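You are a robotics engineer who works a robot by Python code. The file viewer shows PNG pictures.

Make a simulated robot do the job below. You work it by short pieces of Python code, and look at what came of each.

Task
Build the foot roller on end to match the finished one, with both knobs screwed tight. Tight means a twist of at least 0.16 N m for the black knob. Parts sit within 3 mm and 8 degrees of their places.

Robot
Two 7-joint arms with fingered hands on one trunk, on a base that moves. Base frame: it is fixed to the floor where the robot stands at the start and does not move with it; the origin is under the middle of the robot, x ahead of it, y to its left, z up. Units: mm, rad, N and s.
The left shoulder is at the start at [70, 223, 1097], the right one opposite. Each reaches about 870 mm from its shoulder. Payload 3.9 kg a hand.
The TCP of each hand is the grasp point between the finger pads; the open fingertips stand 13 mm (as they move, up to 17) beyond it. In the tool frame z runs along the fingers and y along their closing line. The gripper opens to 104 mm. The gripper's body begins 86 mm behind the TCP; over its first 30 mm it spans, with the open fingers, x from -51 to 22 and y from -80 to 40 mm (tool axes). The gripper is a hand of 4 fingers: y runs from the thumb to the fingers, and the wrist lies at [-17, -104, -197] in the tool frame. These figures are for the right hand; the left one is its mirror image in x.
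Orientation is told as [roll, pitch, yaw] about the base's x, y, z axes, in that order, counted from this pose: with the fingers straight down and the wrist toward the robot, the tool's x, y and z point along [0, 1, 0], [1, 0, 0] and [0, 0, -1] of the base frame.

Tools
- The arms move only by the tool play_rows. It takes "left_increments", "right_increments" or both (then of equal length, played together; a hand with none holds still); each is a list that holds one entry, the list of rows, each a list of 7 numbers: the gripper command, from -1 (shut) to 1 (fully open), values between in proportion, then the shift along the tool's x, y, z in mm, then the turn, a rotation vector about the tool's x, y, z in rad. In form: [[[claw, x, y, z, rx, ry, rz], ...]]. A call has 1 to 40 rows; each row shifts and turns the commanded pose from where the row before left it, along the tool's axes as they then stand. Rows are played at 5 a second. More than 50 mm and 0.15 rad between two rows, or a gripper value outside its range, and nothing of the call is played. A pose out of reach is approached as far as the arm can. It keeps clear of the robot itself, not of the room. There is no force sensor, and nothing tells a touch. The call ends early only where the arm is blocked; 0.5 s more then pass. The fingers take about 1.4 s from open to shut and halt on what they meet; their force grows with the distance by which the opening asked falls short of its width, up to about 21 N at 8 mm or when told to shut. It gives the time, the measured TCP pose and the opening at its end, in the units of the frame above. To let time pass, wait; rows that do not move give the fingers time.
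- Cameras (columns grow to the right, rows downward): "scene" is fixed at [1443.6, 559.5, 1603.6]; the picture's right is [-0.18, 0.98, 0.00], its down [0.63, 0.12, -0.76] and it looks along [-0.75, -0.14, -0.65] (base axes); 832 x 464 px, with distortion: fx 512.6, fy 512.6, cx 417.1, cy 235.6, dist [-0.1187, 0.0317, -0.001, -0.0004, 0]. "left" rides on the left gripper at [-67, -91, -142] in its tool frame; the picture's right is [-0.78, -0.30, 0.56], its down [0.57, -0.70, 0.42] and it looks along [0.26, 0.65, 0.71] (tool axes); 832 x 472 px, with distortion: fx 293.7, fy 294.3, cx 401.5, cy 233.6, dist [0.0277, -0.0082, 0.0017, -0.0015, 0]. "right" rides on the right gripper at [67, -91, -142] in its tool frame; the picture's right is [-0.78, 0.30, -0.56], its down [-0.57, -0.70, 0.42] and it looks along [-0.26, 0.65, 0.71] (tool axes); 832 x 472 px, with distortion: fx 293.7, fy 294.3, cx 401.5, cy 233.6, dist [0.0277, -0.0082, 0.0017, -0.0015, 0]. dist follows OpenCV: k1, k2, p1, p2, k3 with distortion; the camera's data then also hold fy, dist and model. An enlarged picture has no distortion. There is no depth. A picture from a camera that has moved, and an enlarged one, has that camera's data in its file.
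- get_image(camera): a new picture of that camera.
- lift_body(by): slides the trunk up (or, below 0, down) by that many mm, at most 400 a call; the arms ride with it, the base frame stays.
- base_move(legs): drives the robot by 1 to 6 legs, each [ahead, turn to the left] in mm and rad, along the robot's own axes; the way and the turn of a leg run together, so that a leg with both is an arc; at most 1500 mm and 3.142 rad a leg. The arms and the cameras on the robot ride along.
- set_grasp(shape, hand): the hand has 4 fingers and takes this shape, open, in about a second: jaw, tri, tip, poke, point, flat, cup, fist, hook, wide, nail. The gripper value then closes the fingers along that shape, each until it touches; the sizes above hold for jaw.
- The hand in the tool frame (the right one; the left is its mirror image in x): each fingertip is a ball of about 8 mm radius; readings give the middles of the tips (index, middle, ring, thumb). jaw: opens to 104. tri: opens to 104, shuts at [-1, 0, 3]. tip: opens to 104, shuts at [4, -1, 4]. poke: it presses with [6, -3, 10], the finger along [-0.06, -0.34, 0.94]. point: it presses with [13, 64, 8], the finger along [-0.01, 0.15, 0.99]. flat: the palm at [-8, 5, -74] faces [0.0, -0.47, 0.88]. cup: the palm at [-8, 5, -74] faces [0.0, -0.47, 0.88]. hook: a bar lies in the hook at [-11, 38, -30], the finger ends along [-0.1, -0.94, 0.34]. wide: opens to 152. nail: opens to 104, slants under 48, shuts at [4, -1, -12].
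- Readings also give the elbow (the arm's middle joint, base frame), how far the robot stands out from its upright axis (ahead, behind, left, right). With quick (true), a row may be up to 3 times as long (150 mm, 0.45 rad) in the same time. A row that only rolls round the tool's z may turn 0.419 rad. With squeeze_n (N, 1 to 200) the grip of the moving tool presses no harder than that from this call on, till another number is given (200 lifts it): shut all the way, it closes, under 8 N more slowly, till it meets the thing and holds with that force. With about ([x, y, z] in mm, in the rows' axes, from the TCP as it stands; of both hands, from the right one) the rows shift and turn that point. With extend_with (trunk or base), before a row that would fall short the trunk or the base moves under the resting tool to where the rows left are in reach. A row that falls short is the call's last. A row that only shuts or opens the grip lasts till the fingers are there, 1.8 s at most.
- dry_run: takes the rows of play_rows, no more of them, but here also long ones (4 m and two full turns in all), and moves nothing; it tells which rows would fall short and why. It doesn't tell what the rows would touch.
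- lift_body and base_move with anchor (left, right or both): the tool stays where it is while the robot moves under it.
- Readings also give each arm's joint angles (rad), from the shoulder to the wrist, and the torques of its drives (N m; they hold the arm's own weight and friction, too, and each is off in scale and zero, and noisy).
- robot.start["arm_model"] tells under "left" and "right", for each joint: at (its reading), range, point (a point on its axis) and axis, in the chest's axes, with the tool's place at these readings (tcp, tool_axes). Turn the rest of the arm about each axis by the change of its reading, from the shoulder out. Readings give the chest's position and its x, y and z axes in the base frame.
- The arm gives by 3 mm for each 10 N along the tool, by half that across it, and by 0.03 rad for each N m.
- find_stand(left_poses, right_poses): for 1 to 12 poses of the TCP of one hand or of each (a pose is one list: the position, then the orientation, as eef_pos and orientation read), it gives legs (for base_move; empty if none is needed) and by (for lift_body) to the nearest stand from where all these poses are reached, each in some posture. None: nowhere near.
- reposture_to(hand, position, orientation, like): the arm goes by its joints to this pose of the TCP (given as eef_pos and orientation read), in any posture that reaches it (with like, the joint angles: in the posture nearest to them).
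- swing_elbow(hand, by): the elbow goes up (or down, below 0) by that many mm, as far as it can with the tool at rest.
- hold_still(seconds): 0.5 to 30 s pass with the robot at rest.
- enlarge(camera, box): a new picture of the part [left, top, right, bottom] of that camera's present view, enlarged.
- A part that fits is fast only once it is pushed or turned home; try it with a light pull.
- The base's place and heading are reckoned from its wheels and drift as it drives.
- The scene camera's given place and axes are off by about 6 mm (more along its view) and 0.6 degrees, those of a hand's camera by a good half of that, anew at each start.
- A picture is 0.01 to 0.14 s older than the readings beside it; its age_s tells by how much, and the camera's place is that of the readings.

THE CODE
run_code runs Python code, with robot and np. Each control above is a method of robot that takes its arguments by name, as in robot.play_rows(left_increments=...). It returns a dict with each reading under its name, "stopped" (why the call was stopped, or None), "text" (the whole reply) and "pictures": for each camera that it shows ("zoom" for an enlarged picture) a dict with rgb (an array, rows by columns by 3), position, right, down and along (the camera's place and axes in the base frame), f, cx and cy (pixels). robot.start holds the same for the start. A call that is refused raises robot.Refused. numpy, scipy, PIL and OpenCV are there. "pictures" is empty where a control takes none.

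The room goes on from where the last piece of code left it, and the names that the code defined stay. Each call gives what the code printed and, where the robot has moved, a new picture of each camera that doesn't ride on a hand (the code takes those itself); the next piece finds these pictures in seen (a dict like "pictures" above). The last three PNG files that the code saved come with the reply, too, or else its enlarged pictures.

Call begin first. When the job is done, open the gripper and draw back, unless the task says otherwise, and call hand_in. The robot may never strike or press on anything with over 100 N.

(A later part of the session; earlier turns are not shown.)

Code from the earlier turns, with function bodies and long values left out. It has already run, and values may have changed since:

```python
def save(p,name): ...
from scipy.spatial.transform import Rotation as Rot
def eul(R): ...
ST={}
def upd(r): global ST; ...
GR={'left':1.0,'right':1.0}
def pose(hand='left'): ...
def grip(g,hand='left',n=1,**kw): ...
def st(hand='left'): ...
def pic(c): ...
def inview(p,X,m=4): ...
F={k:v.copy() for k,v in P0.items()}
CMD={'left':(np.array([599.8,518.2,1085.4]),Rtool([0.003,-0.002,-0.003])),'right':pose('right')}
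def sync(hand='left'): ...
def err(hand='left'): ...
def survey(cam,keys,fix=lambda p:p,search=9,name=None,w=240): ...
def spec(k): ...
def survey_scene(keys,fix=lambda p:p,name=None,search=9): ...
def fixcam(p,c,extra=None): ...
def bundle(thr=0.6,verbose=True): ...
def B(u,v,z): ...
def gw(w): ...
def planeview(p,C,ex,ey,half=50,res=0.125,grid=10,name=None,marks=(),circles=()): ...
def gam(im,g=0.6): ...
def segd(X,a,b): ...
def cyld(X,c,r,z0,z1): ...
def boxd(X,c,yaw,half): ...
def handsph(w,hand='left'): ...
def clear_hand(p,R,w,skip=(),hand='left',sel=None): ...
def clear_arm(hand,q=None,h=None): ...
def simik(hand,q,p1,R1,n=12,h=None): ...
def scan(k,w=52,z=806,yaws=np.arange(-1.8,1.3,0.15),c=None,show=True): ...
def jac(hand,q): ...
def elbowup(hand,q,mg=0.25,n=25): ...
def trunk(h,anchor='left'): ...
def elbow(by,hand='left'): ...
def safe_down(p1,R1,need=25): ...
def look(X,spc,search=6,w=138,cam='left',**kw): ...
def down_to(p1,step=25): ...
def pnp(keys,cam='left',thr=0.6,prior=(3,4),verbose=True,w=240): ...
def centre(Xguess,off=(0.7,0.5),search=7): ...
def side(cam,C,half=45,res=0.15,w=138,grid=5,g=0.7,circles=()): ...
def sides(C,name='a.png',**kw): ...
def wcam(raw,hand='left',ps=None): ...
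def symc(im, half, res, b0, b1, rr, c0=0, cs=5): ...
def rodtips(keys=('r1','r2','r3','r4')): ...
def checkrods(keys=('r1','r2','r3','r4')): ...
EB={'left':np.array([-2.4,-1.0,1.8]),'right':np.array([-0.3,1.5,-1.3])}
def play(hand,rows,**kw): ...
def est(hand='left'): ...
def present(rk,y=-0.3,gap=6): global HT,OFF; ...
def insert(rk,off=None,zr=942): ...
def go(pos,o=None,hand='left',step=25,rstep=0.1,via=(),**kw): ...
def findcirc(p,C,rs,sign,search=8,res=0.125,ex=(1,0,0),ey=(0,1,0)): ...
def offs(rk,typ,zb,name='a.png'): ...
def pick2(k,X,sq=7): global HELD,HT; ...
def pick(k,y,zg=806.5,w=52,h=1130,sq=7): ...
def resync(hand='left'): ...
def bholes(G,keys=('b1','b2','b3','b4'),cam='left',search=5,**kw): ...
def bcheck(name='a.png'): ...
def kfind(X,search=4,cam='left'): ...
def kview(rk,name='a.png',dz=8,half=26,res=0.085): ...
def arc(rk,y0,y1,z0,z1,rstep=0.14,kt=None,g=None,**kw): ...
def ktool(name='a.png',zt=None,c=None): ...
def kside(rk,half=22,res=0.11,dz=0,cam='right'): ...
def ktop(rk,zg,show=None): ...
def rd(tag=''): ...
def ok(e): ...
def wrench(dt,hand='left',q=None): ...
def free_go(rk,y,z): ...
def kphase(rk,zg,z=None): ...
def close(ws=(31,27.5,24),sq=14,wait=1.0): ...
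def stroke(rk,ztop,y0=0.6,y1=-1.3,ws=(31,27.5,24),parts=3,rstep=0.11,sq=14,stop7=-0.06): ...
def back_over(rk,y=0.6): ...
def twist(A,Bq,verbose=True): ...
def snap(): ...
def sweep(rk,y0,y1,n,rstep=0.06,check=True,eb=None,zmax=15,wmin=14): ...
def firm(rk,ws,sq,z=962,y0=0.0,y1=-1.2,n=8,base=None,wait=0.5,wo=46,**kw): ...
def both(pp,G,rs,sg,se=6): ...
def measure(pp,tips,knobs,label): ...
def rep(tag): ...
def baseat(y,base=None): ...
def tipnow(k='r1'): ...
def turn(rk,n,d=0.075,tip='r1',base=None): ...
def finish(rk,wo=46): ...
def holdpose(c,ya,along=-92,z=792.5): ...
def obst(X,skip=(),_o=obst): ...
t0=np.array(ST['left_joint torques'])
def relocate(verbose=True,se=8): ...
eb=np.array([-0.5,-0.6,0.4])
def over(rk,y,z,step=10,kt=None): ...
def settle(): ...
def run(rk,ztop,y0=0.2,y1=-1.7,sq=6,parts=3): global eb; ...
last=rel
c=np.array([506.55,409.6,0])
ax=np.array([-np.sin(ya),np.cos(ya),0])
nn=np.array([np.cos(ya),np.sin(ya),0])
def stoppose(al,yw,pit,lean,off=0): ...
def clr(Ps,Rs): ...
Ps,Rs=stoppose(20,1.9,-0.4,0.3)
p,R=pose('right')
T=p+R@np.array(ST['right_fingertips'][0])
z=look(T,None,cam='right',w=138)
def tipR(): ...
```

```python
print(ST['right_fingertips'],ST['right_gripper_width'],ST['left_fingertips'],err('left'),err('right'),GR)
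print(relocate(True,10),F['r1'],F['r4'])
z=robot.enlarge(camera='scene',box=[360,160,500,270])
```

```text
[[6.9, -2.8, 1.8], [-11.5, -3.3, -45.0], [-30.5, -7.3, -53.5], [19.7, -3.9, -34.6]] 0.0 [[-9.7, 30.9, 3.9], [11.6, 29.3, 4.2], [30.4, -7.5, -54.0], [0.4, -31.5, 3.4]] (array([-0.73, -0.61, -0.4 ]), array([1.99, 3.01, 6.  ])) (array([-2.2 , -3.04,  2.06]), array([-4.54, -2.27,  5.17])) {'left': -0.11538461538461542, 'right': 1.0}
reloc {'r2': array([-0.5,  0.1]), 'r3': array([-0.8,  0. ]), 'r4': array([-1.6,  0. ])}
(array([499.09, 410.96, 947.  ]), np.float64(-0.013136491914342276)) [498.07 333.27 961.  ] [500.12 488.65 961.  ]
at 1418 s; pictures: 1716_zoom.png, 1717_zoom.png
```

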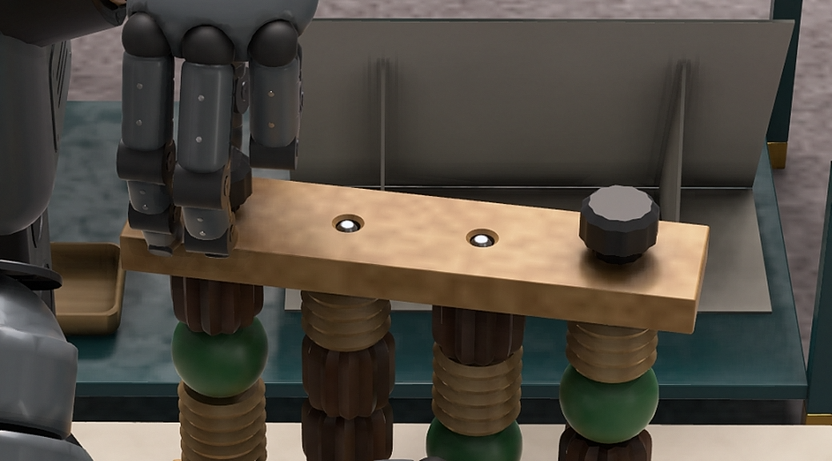

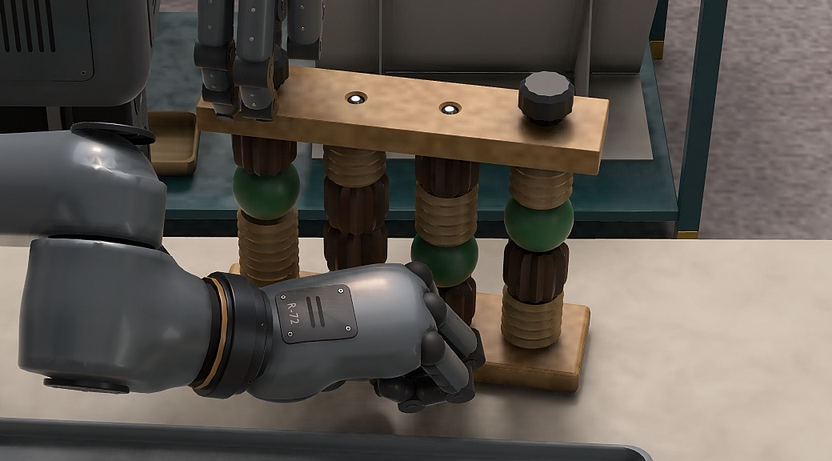

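```python
upd(robot.hold_still(seconds=1.0));print(ST['right_fingertips'])
rr=relocate();c=np.r_[rr[0][:2],0];ya=rr[1];ax=np.array([-np.sin(ya),np.cos(ya),0]);nn=np.array([np.cos(ya),np.sin(ya),0])
print(rr,tipR())
t=tipR()
go(CMD['right'][0]-nn*(t[0]-34.5)+[0,0,795-t[2]],None,hand='right',step=1.5);print(tipR(),ST['right_fingertips'])
print(relocate())
settle();over('r1',0.0,963.5,3);st();print(err(),EB)
print(ktop('r4',969.7))
```

```text
[[7.8, -0.4, 2.9], [-11.5, -3.3, -45.0], [-30.5, -7.3, -53.5], [6.9, -4.6, -39.9]]
reloc {'r2': array([0. , 0.1]), 'r3': array([ 0.4, -0.1]), 'r4': array([-0.1, -0.1])}
(array([499.21, 410.98, 947.  ]), np.float64(-0.011958871806217854)) [ 35.3  26.7 796.3]
[ 35.3  27.9 794.4] [[7.8, -0.4, 2.9], [-11.5, -3.3, -45.0], [-30.5, -7.3, -53.5], [6.9, -4.6, -39.9]]
reloc {'r2': array([-0.1,  0.1]), 'r3': array([ 0.1, -0.1]), 'r4': array([-0.1, -0.1])}
(array([499.17, 411.  , 947.  ]), np.float64(-0.011987799200238234))
left [500.2 331.4 964.7] [0.002, 0.002, 0.006] w 44.8 q [ 1.42  2.   -0.6   2.37  2.   -1.39  0.76] el [119.2, 514.5, 1017.2] h 891.1
(array([ 0.36, -1.21,  1.2 ]), array([1.99, 2.01, 6.  ])) {'left': array([ 0.16, -0.54,  0.54]), 'right': array([-1.91, -1.47,  1.  ])}
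(np.float64(969.81), 0.07, 0.97, array([0.62, 0.5 ]), 0.94)
at 1422 s; pictures: scene, 1719_zoom.png, 1721_zoom.png, 1727_zoom.png
```

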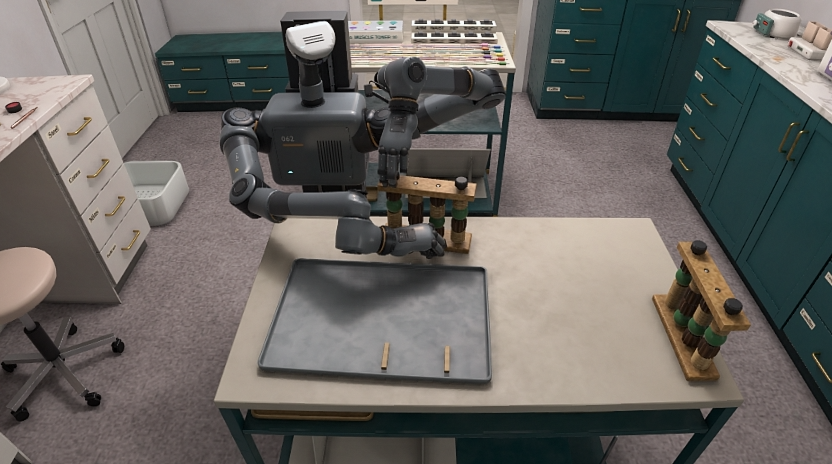

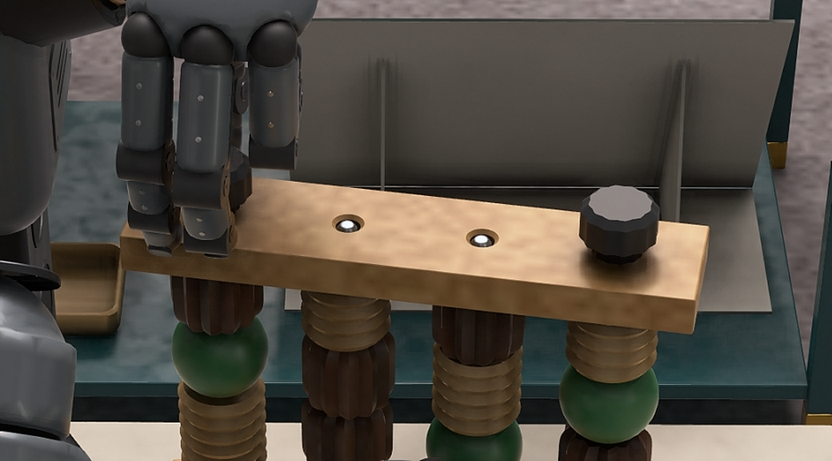

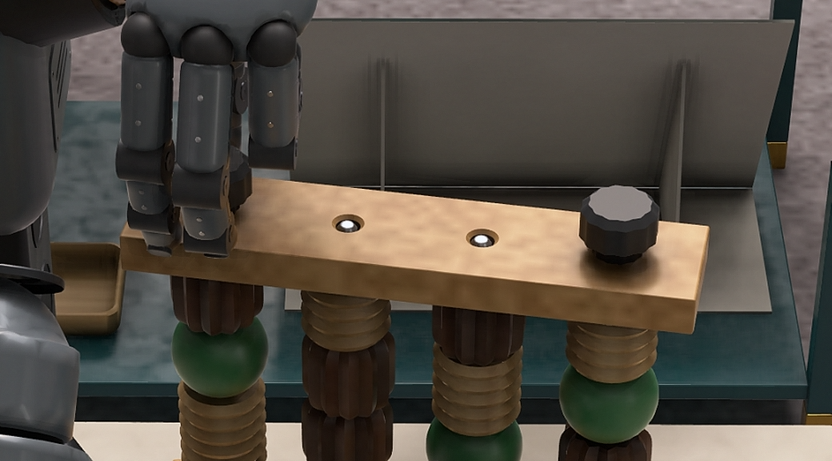

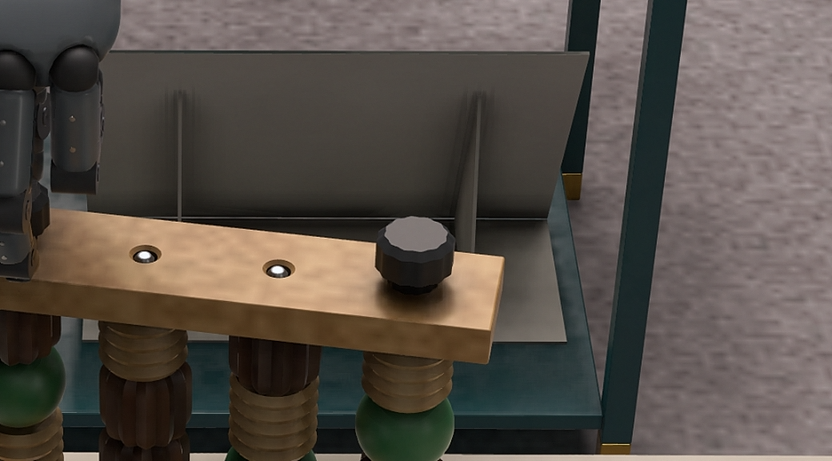

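```python
runs=[]
for k in range(3):
    arc('r1',eul(CMD['left'][1])[2],0.08,0,0,rstep=0.14);arc('r1',0.08,0.0,0,0,rstep=0.04)
    over('r1',0.0,963.0,3)
    runs.append(sweep('r1',0.0,-0.45,6,rstep=0.04,check=False))
BASE1=[(a[0][0],np.mean([x[1] for x in a],0),a[0][2],a[0][3],a[0][4]) for a in zip(*runs)]
for R_1 in runs:print(twist(R_1,[baseat(b[0],BASE1) for b in R_1],False).round(2),[x[3].round(1).tolist() for x in R_1][::2])
arc('r1',-0.45,0.0,0,0,rstep=0.14);settle();print(relocate());over('r1',0.0,962.5,3);st();print(err(),EB,tipR())
```

```text
[ 0.   -0.   -0.01 -0.02  0.01 -0.02] [[-0.6, -1.8, -0.4], [-0.4, -0.9, -0.1], [0.2, -1.8, -0.1]]
[-0.01  0.03  0.02 -0.01  0.05  0.01] [[-0.4, -0.5, 0.3], [1.6, -1.4, 1.5], [0.8, -1.2, 0.5]]
[-0.02  0.02 -0.01 -0.03 -0.02  0.  ] [[1.7, -2.1, -0.4], [1.7, -1.4, 0.7], [1.2, -2.0, -0.2]]
reloc {'r2': array([-0.1,  0.1]), 'r3': array([ 0.2, -0.1]), 'r4': array([-0.1, -0.1])}
(array([499.17, 411.02, 947.  ]), np.float64(-0.012016796563550381))
left [499.8 332.9 962.5] [-0.007, 0.004, -0.003] w 44.8 q [ 1.33  2.01 -0.52  2.36  2.02 -1.37  0.74] el [116.2, 508.5, 1021.0] h 891.1
(array([-0.03,  0.27,  0.  ]), array([-6.99,  4.01, -2.99])) {'left': array([-0.02,  0.12,  0.  ]), 'right': array([-1.91, -1.47,  1.  ])} [ 34.2  28.3 795.7]
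at 1446 s; pictures: scene, 1761_zoom.png
```

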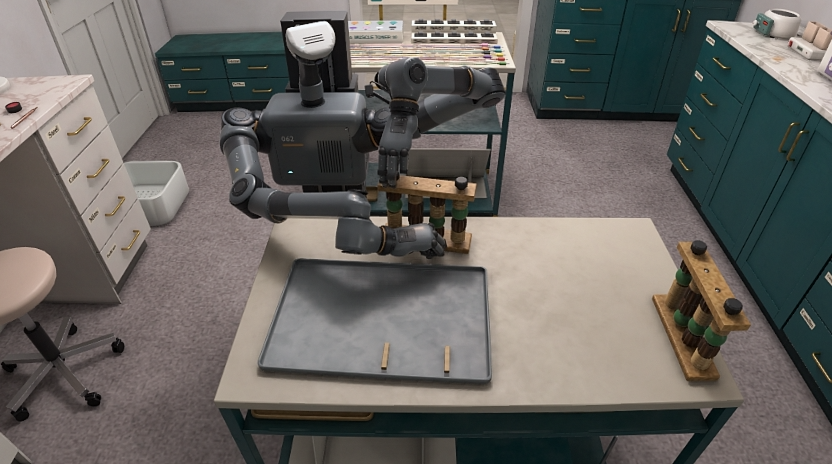

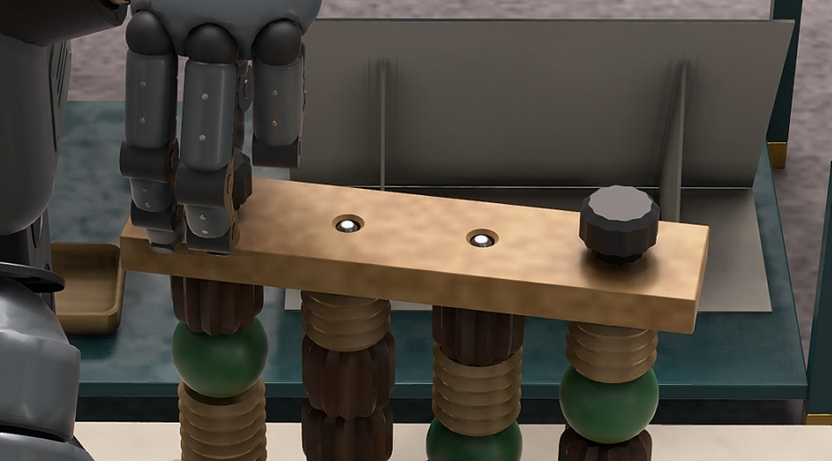

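```python
def firm(rk,base,n=5,d=0.075,sqs=(6,10,14,18,22),y0=0.0,Mstop=-0.34):
    global eb,t0
    eb=EB['left'].copy();t0=np.array(ST['left_joint torques']);Ms=[];good=True
    grip(gw(33),squeeze_n=6);rep('pre')
    for sq in sqs:
        grip(-1,squeeze_n=sq);upd(robot.hold_still(seconds=0.7 if sq==sqs[0] else 0.5));e=rep(f'sq{sq}')
        if e[2]>6 or np.linalg.norm(e[:2])>4.5 or ST['left_gripper_width']<15:good=False;break
    if good:
        y=y0
        for i in range(n):
            A=sweep(rk,y,y-d,1,rstep=0.04,eb=eb,check=False);y-=d
            M=twist(A,[baseat(y,base)]);Ms+=list(M);print('      ',[ST['left_fingertips'][i] for i in(0,1,3)],'rot err',err()[1])
            if A[0][3][2]>7 or np.linalg.norm(A[0][3][:2])>5 or A[0][4]<14 or M[0]<Mstop:print('stop');break
    grip(gw(46));EB['left']=eb
    return np.array(Ms)
Ms=firm('r1',BASE1);print(Ms.round(2))
print(relocate(),tipR())
```

```text
pre 33.1 [ 0.08 -1.45  0.2 ] [-0.65  0.4  -1.67] [[-8.9, 23.3, 4.4], [10.8, 24.1, 4.5], [0.2, -24.9, 2.7]]
sq6 22.7 [ 0.28 -1.45  0.2 ] [-0.32  0.39 -1.27] [[-8.0, 16.5, 4.1], [11.1, 16.7, 4.0], [0.3, -23.5, 2.5]]
sq10 20.6 [ 0.28 -1.55  0.3 ] [-3.97  2.31 -4.08] [[-8.3, 16.4, 3.4], [11.1, 16.7, 4.0], [0.3, -23.5, 2.5]]
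sq14 20.9 [ 0.28 -1.55  0.1 ] [-1.78  0.82 -1.66] [[-8.3, 16.4, 3.4], [11.0, 15.9, 3.7], [0.1, -22.1, 2.5]]
sq18 20.5 [ 0.18 -1.55  0.1 ] [-6.66  4.12 -4.74] [[-8.3, 16.4, 3.4], [11.7, 16.4, 2.7], [0.1, -22.1, 2.5]]
sq22 18.9 [ 0.08 -1.55  0.3 ] [-5.33  3.22 -4.21] [[-8.3, 16.4, 3.4], [11.1, 16.3, 3.7], [0.1, -22.1, 2.5]]
  y-0.07 w18.6 e [ 0.08 -1.03  0.3 ] F [-0.86 -0.49  0.29] Mz -0.128 d7 -0.07
       [[-8.3, 16.4, 3.4], [11.1, 16.3, 3.7], [-1.0, -22.1, 2.8]] rot err [-6.83  2.52 -0.99]
  y-0.15 w18.5 e [ 0.38 -0.72  0.3 ] F [-0.55 -2.11  0.15] Mz -0.106 d7 -0.01
       [[-8.3, 16.4, 3.4], [10.7, 14.7, 3.8], [-1.9, -22.1, 3.3]] rot err [-6.08 -0.12  9.  ]
  y-0.22 w18.9 e [ 0.79 -0.52 -0.2 ] F [ 0.11 -1.68 -0.68] Mz -0.241 d7 -0.14
       [[-8.3, 16.4, 3.4], [10.7, 14.7, 3.8], [-2.8, -22.0, 2.7]] rot err [-8.34  3.94  5.01]
  y-0.30 w18.9 e [ 0.11 -1.83  0.7 ] F [ 0.   -1.49 -0.76] Mz -0.217 d7 -0.14
       [[-8.3, 16.4, 3.4], [10.7, 14.7, 3.8], [-2.7, -20.5, 3.0]] rot err [-2.58  1.83  8.  ]
  y-0.38 w18.9 e [ 0.13 -2.05  0.7 ] F [ 0.84  0.35 -0.18] Mz -0.271 d7 -0.24
       [[-8.3, 16.4, 3.4], [10.7, 14.7, 3.8], [-1.9, -21.3, 1.9]] rot err [-4.45 -0.42 12.  ]
[-0.13 -0.11 -0.24 -0.22 -0.27]
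reloc {'r2': array([ 0. , -0.2]), 'r3': array([ 0.6, -0.5]), 'r4': array([ 0.6, -0.5])}
(array([499.43, 410.67, 947.  ]), np.float64(-0.018092321828237834)) [ 34.3  28.3 795.7]
at 1458 s; pictures: scene, 1781_zoom.png
```

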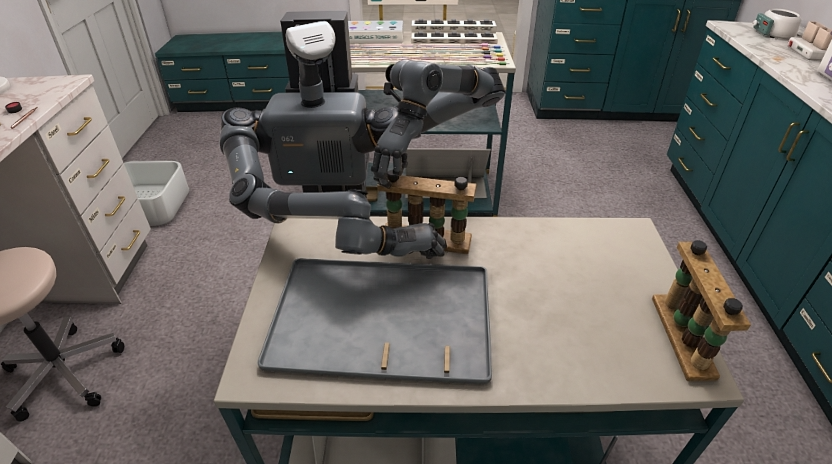

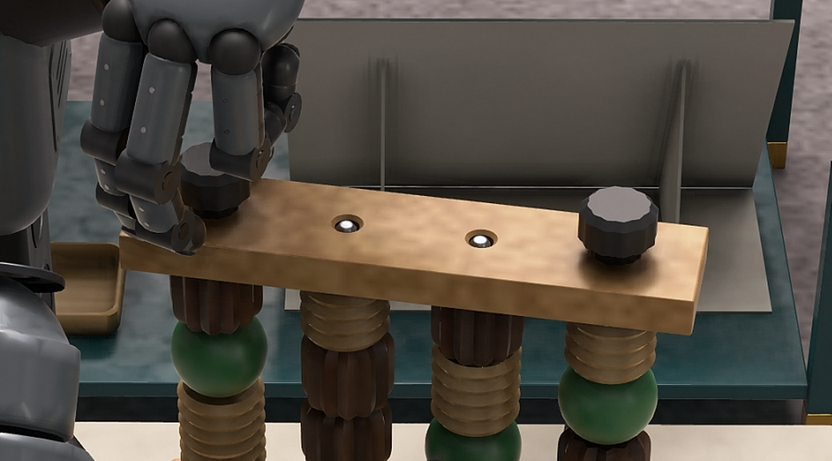

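```python
arc('r1',eul(CMD['left'][1])[2],-1.5,0,1,rstep=0.14)
rr=relocate();ya=rr[1]
for k,zt in(('r1',970.2),('r4',969.7)):
    ph=[kphase(k,zt) for _ in range(3)]
    print(k,ph,'rel',[round((p[0]-np.degrees(ya))%30,1) for p in ph],ktop(k,zt)[:3])
print(last)
```

```text
reloc {'r2': array([-0.1,  0. ]), 'r3': array([ 0.2, -0.2]), 'r4': array([-0.1, -0.1])}
r1 [(np.float64(22.0), np.float64(0.28)), (np.float64(22.0), np.float64(0.28)), (np.float64(22.0), np.float64(0.28))] rel [np.float64(23.0), np.float64(23.0), np.float64(23.0)] (np.float64(970.46), 0.16, 0.75)
r4 [(np.float64(15.1), np.float64(0.26)), (np.float64(15.1), np.float64(0.26)), (np.float64(15.1), np.float64(0.26))] rel [np.float64(16.1), np.float64(16.1), np.float64(16.1)] (np.float64(969.81), 0.07, 0.75)
2.176200166026618
at 1460 s; pictures: scene, 1790_zoom.png, 1791_zoom.png, 1792_zoom.png
```

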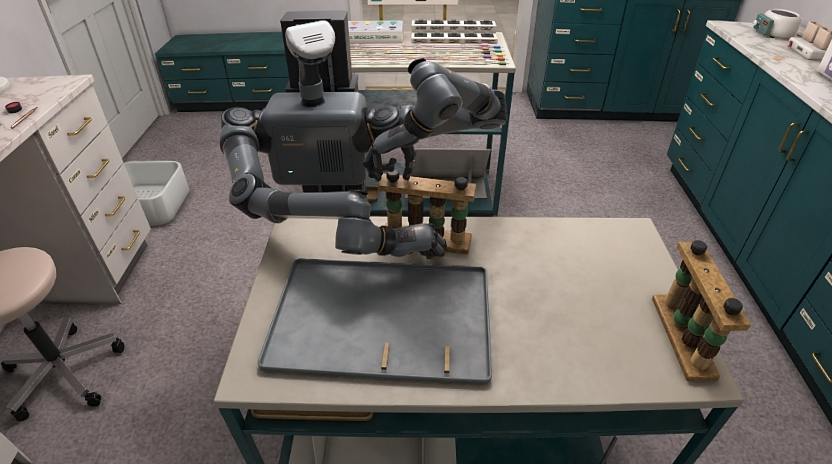

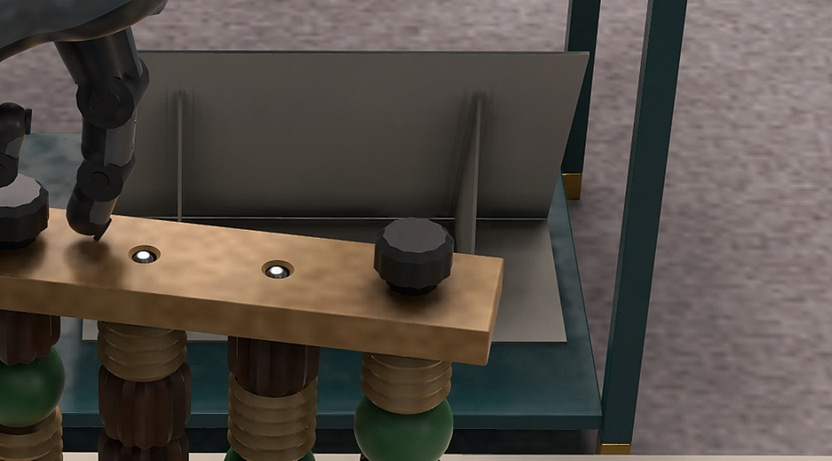

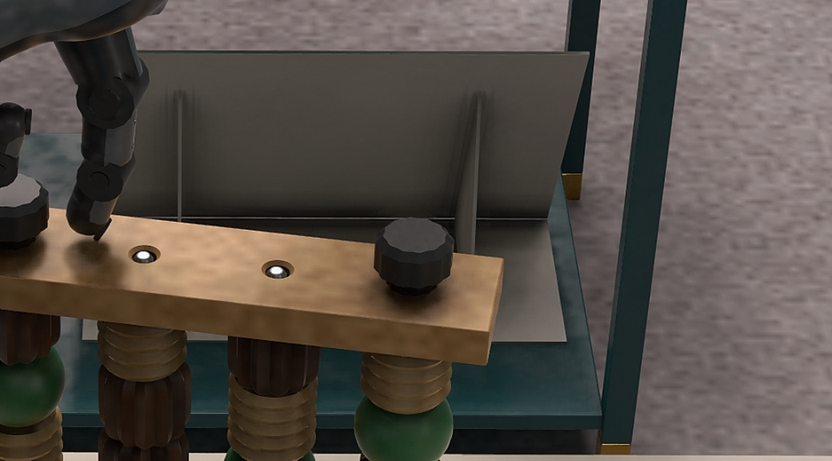

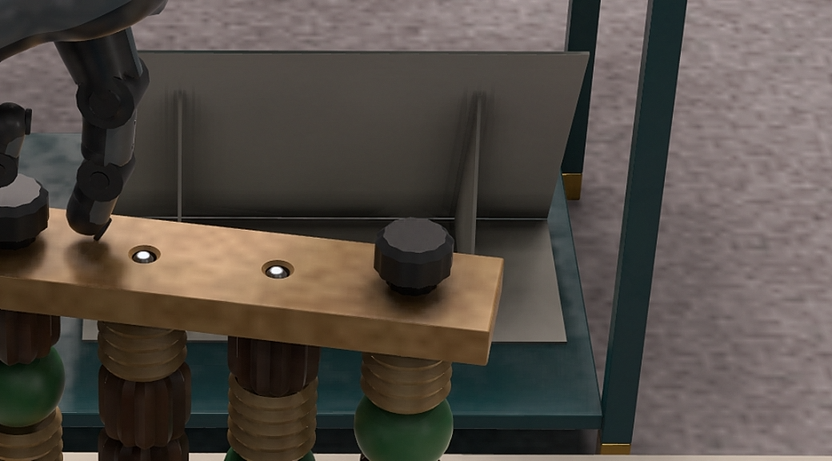

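```python
arc('r1',eul(CMD['left'][1])[2],0.08,0,-1,rstep=0.14);arc('r1',0.08,0.0,0,0,rstep=0.04);settle();print(relocate());over('r1',0.0,962.5,3);st();print(err(),tipR())
Ms=firm('r1',BASE1,n=4,Mstop=-0.30);print(Ms.round(2))
arc('r1',eul(CMD['left'][1])[2],-1.5,0,1,rstep=0.14)
rr=relocate();ya=rr[1];print(rr)
ph=kphase('r1',970.3);print(ph,'rel',round((ph[0]-np.degrees(ya))%30,1),ktop('r1',970.3)[:3])
```

```text
reloc {'r2': array([-0.1,  0.2]), 'r3': array([0.2, 0. ]), 'r4': array([-0.1,  0. ])}
(array([499.43, 410.72, 947.  ]), np.float64(-0.018157991680688594))
left [499.7 332.9 965. ] [0.001, 0.001, 0.001] w 45.4 q [ 1.3   2.02 -0.48  2.37  2.02 -1.36  0.74] el [113.6, 508.8, 1025.5] h 891.8
(array([0.08, 0.57, 2.5 ]), array([1., 1., 1.])) [ 34.3  28.3 795.6]
pre 31.6 [-0.15  0.21  1.38] [-2.53  1.75 -2.32] [[-9.5, 24.2, 4.2], [10.2, 23.8, 3.8], [0.3, -25.2, 2.4]]
sq6 24.3 [-0.95 -0.59  0.88] [-3.33  2.89 -3.39] [[-7.8, 18.6, 3.5], [11.5, 17.8, 3.7], [-0.3, -21.9, 3.3]]
sq10 22.1 [-0.95 -0.69  1.08] [-0.43  1.59 -1.7 ] [[-8.2, 17.5, 3.9], [11.3, 16.7, 3.9], [-0.3, -21.9, 3.3]]
sq14 21.9 [-0.95 -0.69  1.08] [-1.47  2.26 -2.22] [[-8.2, 17.5, 3.9], [10.8, 17.2, 3.2], [0.3, -20.5, 2.9]]
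sq18 21.9 [-0.95 -0.79  0.98] [ 0.65  1.43 -0.66] [[-8.2, 17.5, 3.9], [10.8, 17.2, 3.2], [0.3, -20.5, 2.9]]
sq22 21.2 [-0.95 -0.79  0.98] [ 0.48  1.74 -0.74] [[-8.2, 17.5, 3.9], [10.8, 17.2, 3.2], [0.3, -20.5, 2.9]]
  y-0.07 w21.2 e [ 1.54 -0.07 -0.73] F [ 0.54 -1.52  0.22] Mz -0.068 d7 0.02
       [[-8.2, 17.5, 3.9], [10.9, 15.9, 3.2], [-0.7, -21.3, 3.4]] rot err [0.14 2.   9.  ]
  y-0.15 w20.0 e [ 1.34 -0.36 -0.92] F [ 0.27 -1.85  0.44] Mz -0.056 d7 0.04
       [[-7.9, 16.5, 3.0], [10.8, 15.6, 3.5], [-1.3, -17.0, 2.7]] rot err [1.58 3.81 2.  ]
  y-0.22 w17.8 e [ 1.25 -0.16 -1.02] F [-0.21 -1.8  -2.26] Mz -0.055 d7 -0.00
       [[-7.7, 16.8, 4.3], [10.9, 12.7, 3.1], [-0.8, -17.3, 2.1]] rot err [-2.04  4.57  3.01]
  y-0.30 w16.8 e [ 1.97 -0.27 -1.12] F [ 0.29 -2.72 -0.94] Mz -0.114 d7 -0.02
       [[-7.7, 16.8, 4.3], [10.1, 12.2, 3.7], [-1.8, -17.8, 2.1]] rot err [-1.25 -0.66  6.  ]
[-0.07 -0.06 -0.05 -0.11]
reloc {'r2': array([ 0.6, -7.9]), 'r3': array([ 0.4, -7.9]), 'r4': array([-0.5, -7.9])}
(array([499.88, 402.84, 947.  ]), np.float64(-0.007298994170305242))
(np.float64(22.6), np.float64(0.26)) rel 23.0 (np.float64(970.36), -0.17, 0.72)
at 1481 s; pictures: scene, 1819_zoom.png, 1820_zoom.png, 1821_zoom.png
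```

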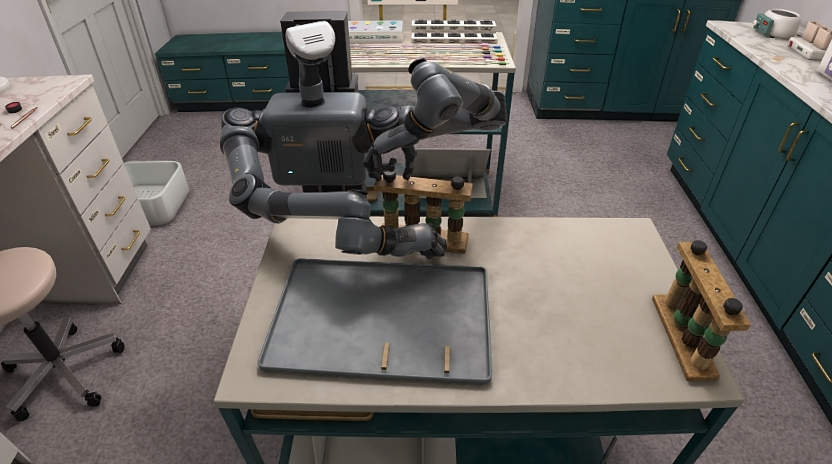

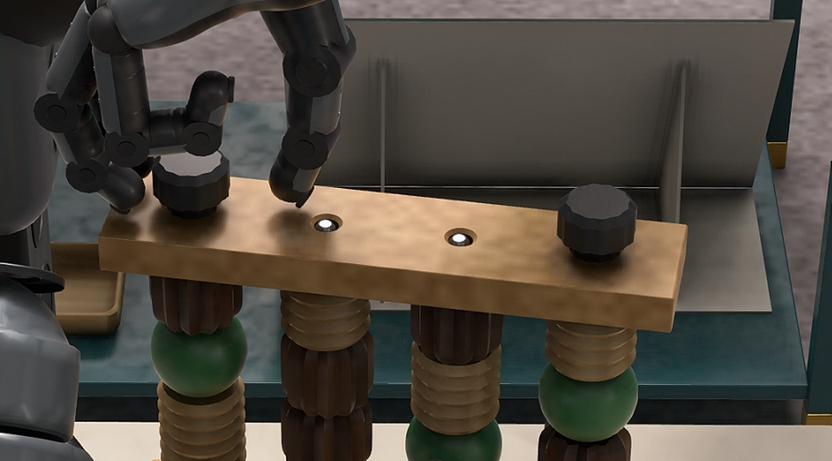

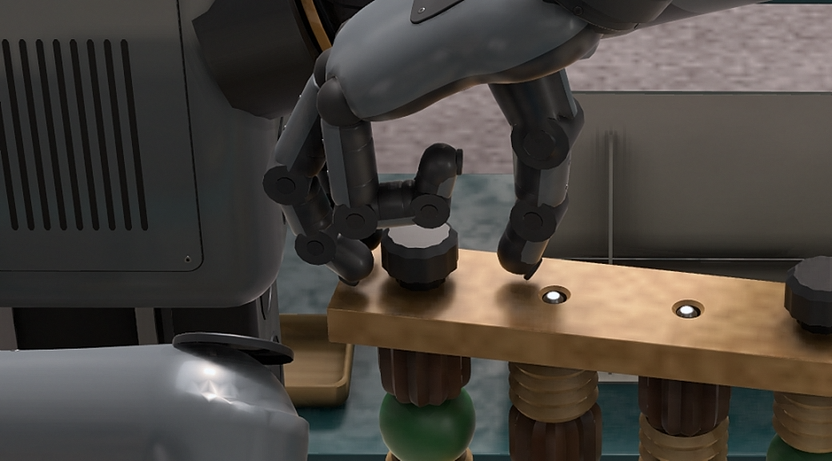

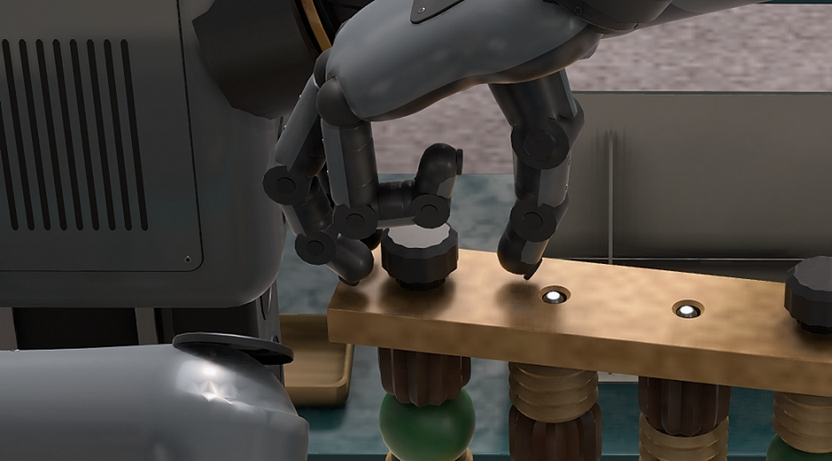

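```python
def place(rk,y,z,off=(1.8,-2.1),tol=0.6,n=5):
    tgt=np.r_[F[rk][:2]+Rot.from_euler('z',y).as_matrix()[:2,:2]@np.array(off),z]
    for i in range(n):
        d=pose('left')[0]-tgt
        if np.abs(d).max()<tol:break
        go(CMD['left'][0]-d*(1 if i==0 else 0.7),y,step=2)
    print('place',(pose('left')[0]-tgt).round(1),i,err()[1])
    EB['left']=err()[0]
# rise, re-centre over the shifted knob, turn back
rr=relocate();c=np.r_[rr[0][:2],0];ya=rr[1];ax=np.array([-np.sin(ya),np.cos(ya),0]);nn=np.array([np.cos(ya),np.sin(ya),0])
over('r1',-1.5,964,3)
arc('r1',-1.5,0.08,0,0,rstep=0.14);arc('r1',0.08,0.0,0,0,rstep=0.04);settle();print(relocate(),tipR());over('r1',0.0,962.5,3)
grip(gw(36),squeeze_n=6)
place('r1',0.0,962.4);st()
```

```text
reloc {'r2': array([-0.1,  0. ]), 'r3': array([0.1, 0. ]), 'r4': array([-0.1,  0. ])}
reloc {'r2': array([0. , 0.1]), 'r3': array([0.1, 0.1]), 'r4': array([-0.1, -0.1])}
(array([499.87, 402.95, 947.  ]), np.float64(-0.006107190018636828)) [ 33.8  35.6 795.6]
place [ 0.2 -0.6 -0.5] 1 [-1. -0.  2.]
left [501.4 322.6 961.9] [-0.001, 0.0, 0.002] w 37.3 q [ 1.33  1.98 -0.5   2.38  1.99 -1.38  0.79] el [125.8, 516.0, 1020.4] h 890.7
at 1490 s; pictures: scene, 1823_zoom.png, 1831_zoom.png
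```

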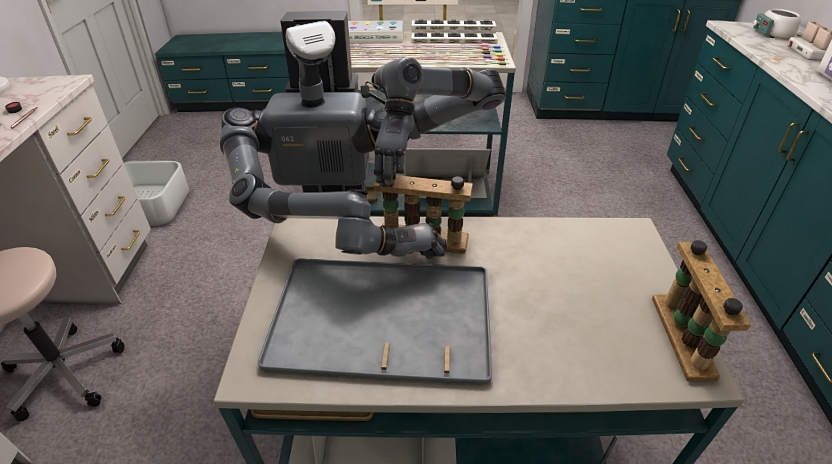

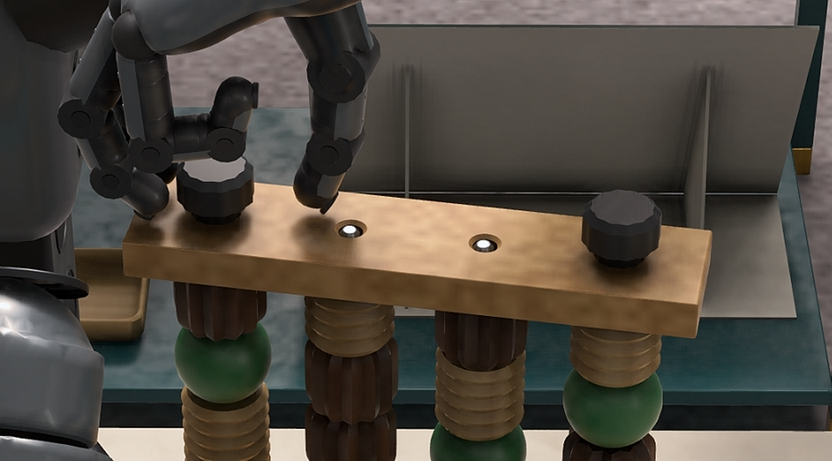

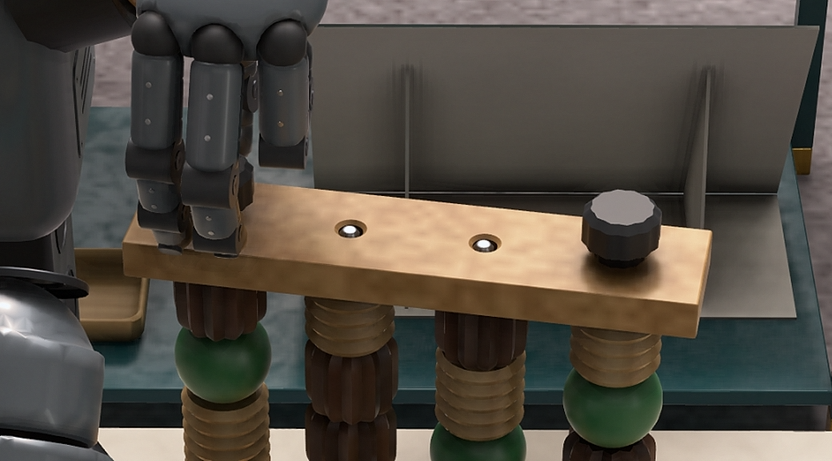

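```python
Ms=firm('r1',BASE1,n=5,Mstop=-0.31,sqs=(6,12,17,22));print(Ms.round(2))
rr=relocate();print(rr)
if rr is not None:
    over('r1',eul(CMD['left'][1])[2],964,3)
    arc('r1',eul(CMD['left'][1])[2],-1.5,0,0,rstep=0.14)
    rr=relocate(False);ya=rr[1]
    ph=kphase('r1',970.3);print(ph,'rel',round((ph[0]-np.degrees(ya))%30,1),ktop('r1',970.3)[:3])
```

```text
pre 34.2 [-0.1  0.1  0.1] [ 0.82 -0.06  1.34] [[-9.5, 25.0, 4.2], [11.6, 24.5, 4.0], [-0.5, -25.6, 2.8]]
sq6 21.3 [ 0.2 -0.1  0.2] [-0.04 -0.12  0.52] [[-7.6, 16.0, 3.4], [10.8, 17.4, 3.4], [-0.4, -23.0, 2.3]]
sq12 21.1 [ 0.1 -0.2  0.1] [-5.    3.67 -1.99] [[-7.6, 16.0, 3.4], [10.7, 16.6, 3.0], [0.1, -22.3, 3.0]]
sq17 19.9 [ 0.  -0.2  0.1] [-3.17  2.99 -0.94] [[-8.2, 14.8, 3.9], [11.4, 17.0, 3.3], [0.1, -22.3, 3.0]]
sq22 19.1 [ 0.  -0.2  0. ] [1.31 0.12 1.68] [[-8.2, 14.8, 3.9], [10.5, 15.4, 3.2], [0.1, -22.3, 3.0]]
  y-0.07 w19.3 e [-0.31  0.32  0.  ] F [-2.46 -0.54  0.52] Mz -0.118 d7 -0.09
       [[-8.2, 15.1, 3.8], [10.5, 15.4, 3.2], [-0.9, -20.7, 3.2]] rot err [-3.06 -0.79  9.  ]
  y-0.15 w19.0 e [-0.2   0.33  0.  ] F [-1.05 -1.48 -0.83] Mz -0.258 d7 -0.16
       [[-8.2, 15.1, 3.8], [11.3, 16.6, 3.9], [-1.8, -20.8, 2.4]] rot err [ 0.7  -2.12 10.  ]
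  y-0.22 w19.0 e [-0.79 -0.87  1.3 ] F [-0.32 -1.31  0.92] Mz -0.252 d7 -0.15
       [[-8.2, 15.1, 3.8], [11.3, 16.6, 3.9], [-2.3, -22.0, 3.5]] rot err [-2.17 -0.54 10.  ]
  y-0.30 w15.1 e [-1.27 -3.88  8.4 ] F [  2.1    5.36 -11.  ] Mz -0.076 d7 -0.40
       [[-7.5, 8.6, 3.8], [11.3, 18.9, 3.4], [-1.1, -18.4, 2.4]] rot err [-3.99 -6.09 -4.01]
stop
[-0.12 -0.26 -0.25 -0.08]
reloc {'r2': array([1.5, 5.6]), 'r3': array([1.5, 5.5]), 'r4': array([1. , 5.6])}
(array([501.32, 408.53, 947.  ]), np.float64(-0.0012809204154720772))
(np.float64(20.0), np.float64(0.26)) rel 19.9 (np.float64(970.17), 0.01, 0.73)
at 1503 s; pictures: scene, 1853_zoom.png, 1854_zoom.png, 1855_zoom.png
```

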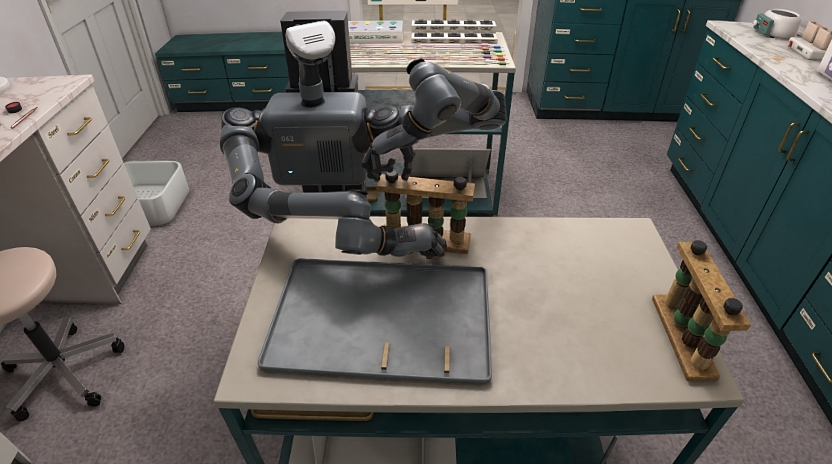

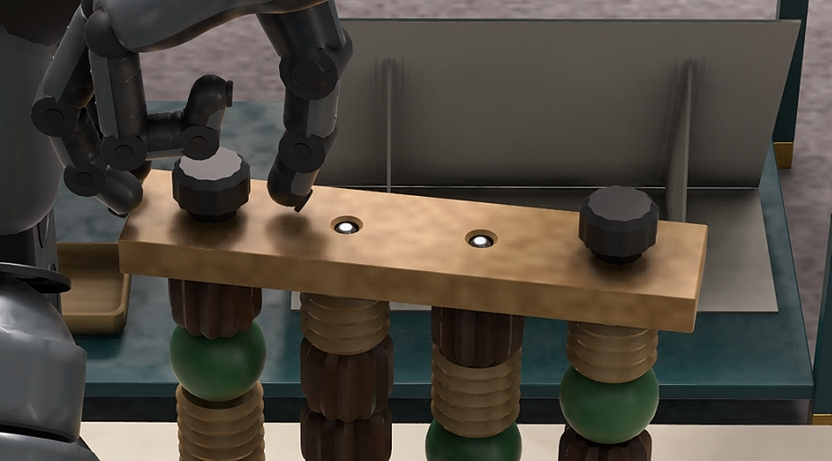

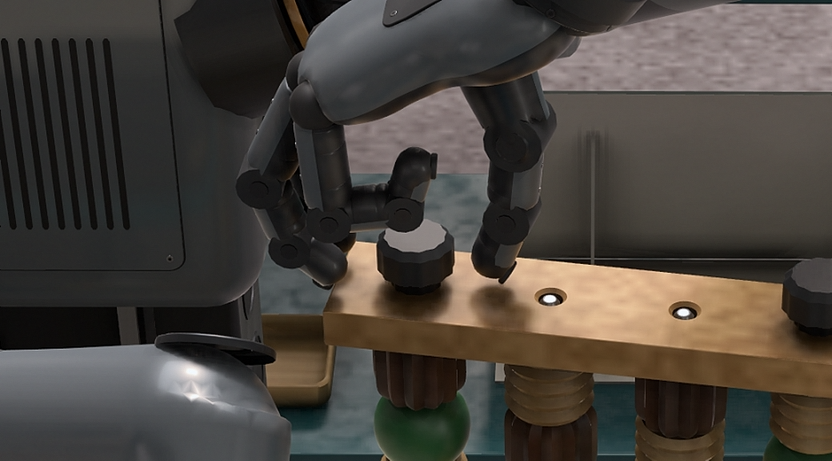

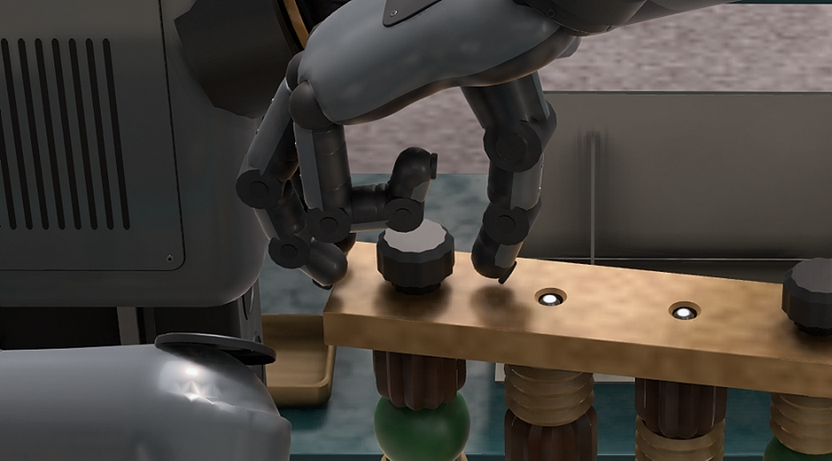

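```python
p,R=CMD['right']
go(p+[22,0,8],None,hand='right',step=8)
go(p+[45,-30,52],None,hand='right',step=15)
go([680,60,960],[0,-0.55,1.5],hand='right',step=25,rstep=0.1,via=[([680,240,930],[0,-0.5,1.7])]);st('right')
upd(robot.set_grasp(shape='tip',hand='right'));GR['right']=1.0;grip(gw(82),hand='right',squeeze_n=16)
print(relocate())
p,R=CMD['left'];go(p+[0,0,45],None,step=12)
go(np.r_[F['r4'][:2]+[1.8,-2],1005],0.0,step=25,rstep=0.13);st();print(err())
```

```text
right [677.7  58.6 960.6] [-0.001, -0.548, 1.498] w 0.0 q [ 1.12  1.17 -0.45  1.88  2.13 -1.01 -0.36] el [475.5, -367.7, 903.1] h 890.7
reloc {'r2': array([-0.1, -0.1]), 'r3': array([ 0.2, -0.1]), 'r4': array([-0.1,  0. ])}
(array([500.76, 408.25, 947.  ]), np.float64(0.0011308433587206637))
left [ 502.2  484.9 1004.2] [-0.006, 0.003, -0.003] w 45.4 q [ 1.31  2.1  -0.65  1.97  2.08 -1.41  0.26] el [96.6, 504.2, 1024.2] h 890.7
(array([-0.27,  0.95, -0.8 ]), array([-6.  ,  3.01, -2.99]))
at 1516 s; pictures: scene, 1862_zoom.png
```

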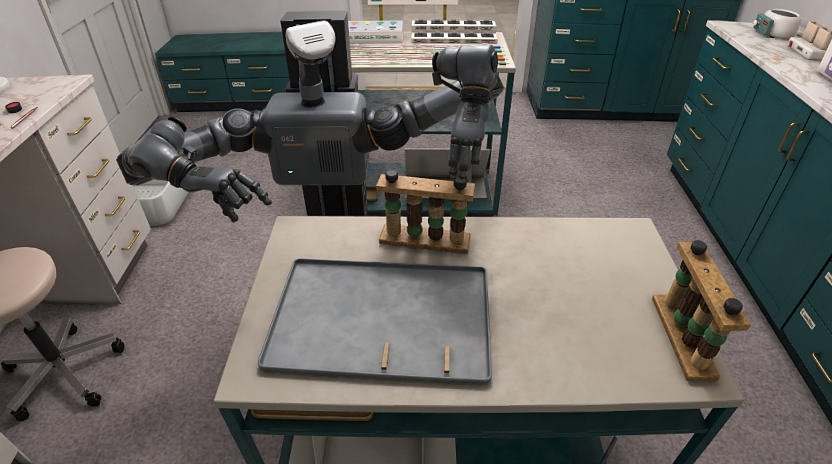

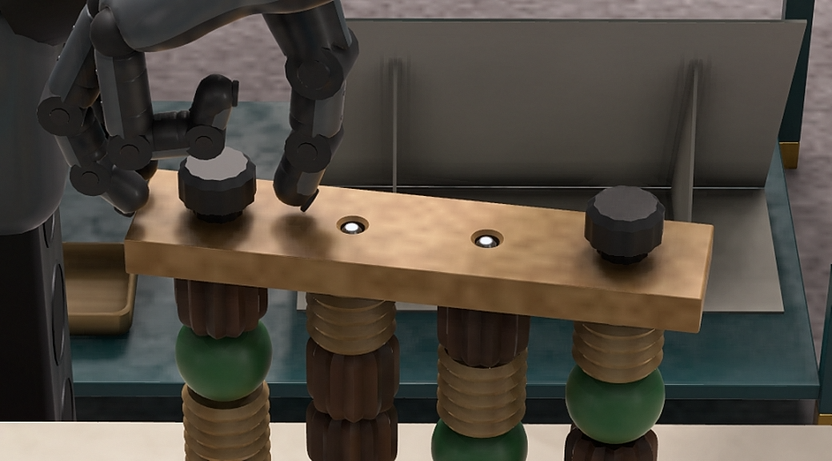

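```python
KTOPZ={'r1':970.2}
rr=relocate();print(rr);c,ya=rr
P_,R_=holdpose(c,ya);ax=np.array([-np.sin(ya),np.cos(ya),0]);nn=np.array([np.cos(ya),np.sin(ya),0])
go(P_-ax*90+[0,0,90],R_,hand='right',step=30,rstep=0.12,via=[([600,60,980],[0.3,-0.2,0.7])])
go(P_-ax*50+[0,0,25],R_,hand='right',step=15);st('right');print(err('right'),ST['right_fingertips'])
go(P_-err('right')[0],R_,hand='right',step=8)
d=pose('right')[0]-P_;print(d)
if np.linalg.norm(d)>1: go(CMD['right'][0]-d,R_,hand='right',step=2);print(pose('right')[0]-P_)
grip(gw(71),hand='right');print(ST['right_gripper_width'],ST['right_fingertips'])
print(relocate())
```

```text
reloc {'r2': array([-0.1,  0. ]), 'r3': array([0.2, 0. ]), 'r1': array([0.1, 0.1])}
(array([500.88, 408.26, 947.  ]), np.float64(-7.581210933643949e-05))
right [499.6 259.7 819.5] [0.544, 0.038, -0.103] w 82.0 q [ 1.76  0.61 -1.32  2.3   1.   -1.54  2.58] el [536.3, -169.1, 987.3] h 889.5
(array([-0.45, -0.5 ,  1.43]), array([-4.38, -7.62,  3.09])) [[10.6, 47.9, 4.3], [-11.3, -4.0, -45.6], [-30.1, -6.9, -53.9], [0.5, -49.8, 2.6]]
[-0.85 -2.8  -1.97]
[-0.25  2.2   1.03]
68.9 [[10.9, 41.1, 4.1], [-10.7, -3.7, -46.0], [-30.1, -6.9, -53.9], [0.2, -42.6, 2.5]]
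reloc {'r2': array([-0.2,  0. ]), 'r3': array([0.1, 0. ]), 'r1': array([0., 0.])}
(array([500.87, 408.26, 947.  ]), np.float64(-0.0012823751165643538))
at 1525 s; pictures: scene, 1866_zoom.png, 1872_zoom.png
```

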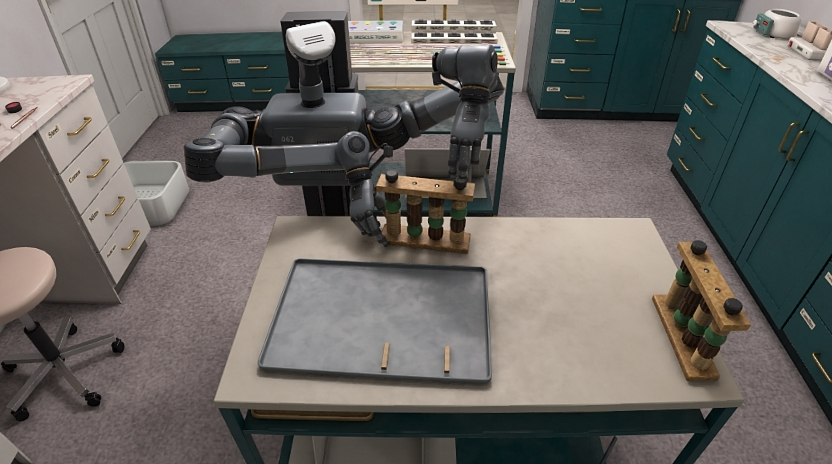

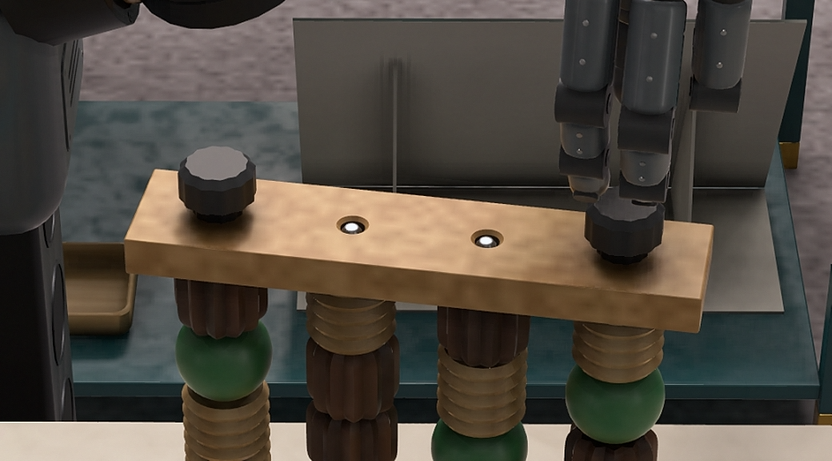

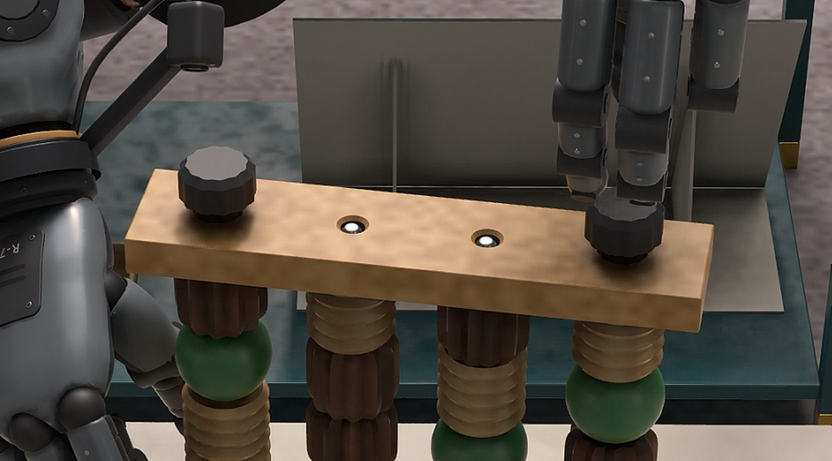

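```python
over('r4',0.0,963.5,8);settle()
runs=[]
for k in range(3):
    arc('r4',eul(CMD['left'][1])[2],0.08,0,0,rstep=0.14);arc('r4',0.08,0.0,0,0,rstep=0.04)
    over('r4',0.0,963.0,3)
    runs.append(sweep('r4',0.0,-0.375,5,rstep=0.04,check=False))
BASE4=[(a[0][0],np.mean([x[1] for x in a],0),a[0][2],a[0][3],a[0][4]) for a in zip(*runs)]
for R_1 in runs:print(twist(R_1,[baseat(b[0],BASE4) for b in R_1],False).round(2))
arc('r4',-0.375,0.08,0,0,rstep=0.14);arc('r4',0.08,0.0,0,0,rstep=0.04);settle();print(relocate());over('r4',0.0,962.5,3)
grip(gw(36),squeeze_n=6)
place('r4',0.0,962.1,off=(1.8,-2.0));st()
```

```text
[-0.02  0.01  0.01 -0.04 -0.02]
[ 0.03  0.02 -0.02 -0.05 -0.03]
[-0.02  0.01 -0.02  0.08  0.06]
reloc {'r2': array([-0.2,  0. ]), 'r3': array([0.1, 0. ]), 'r1': array([0.1, 0. ])}
(array([500.87, 408.26, 947.  ]), np.float64(-0.001282375116566186))
place [-0.6 -0.3  0.2] 4 [-3.    6.    0.01]
left [502.2 483.7 962.3] [-0.003, 0.006, 0.0] w 36.4 q [ 1.26  2.2  -0.73  2.07  2.1  -1.26  0.24] el [76.9, 494.4, 1026.4] h 888.8
at 1553 s; pictures: scene, 1909_zoom.png
```

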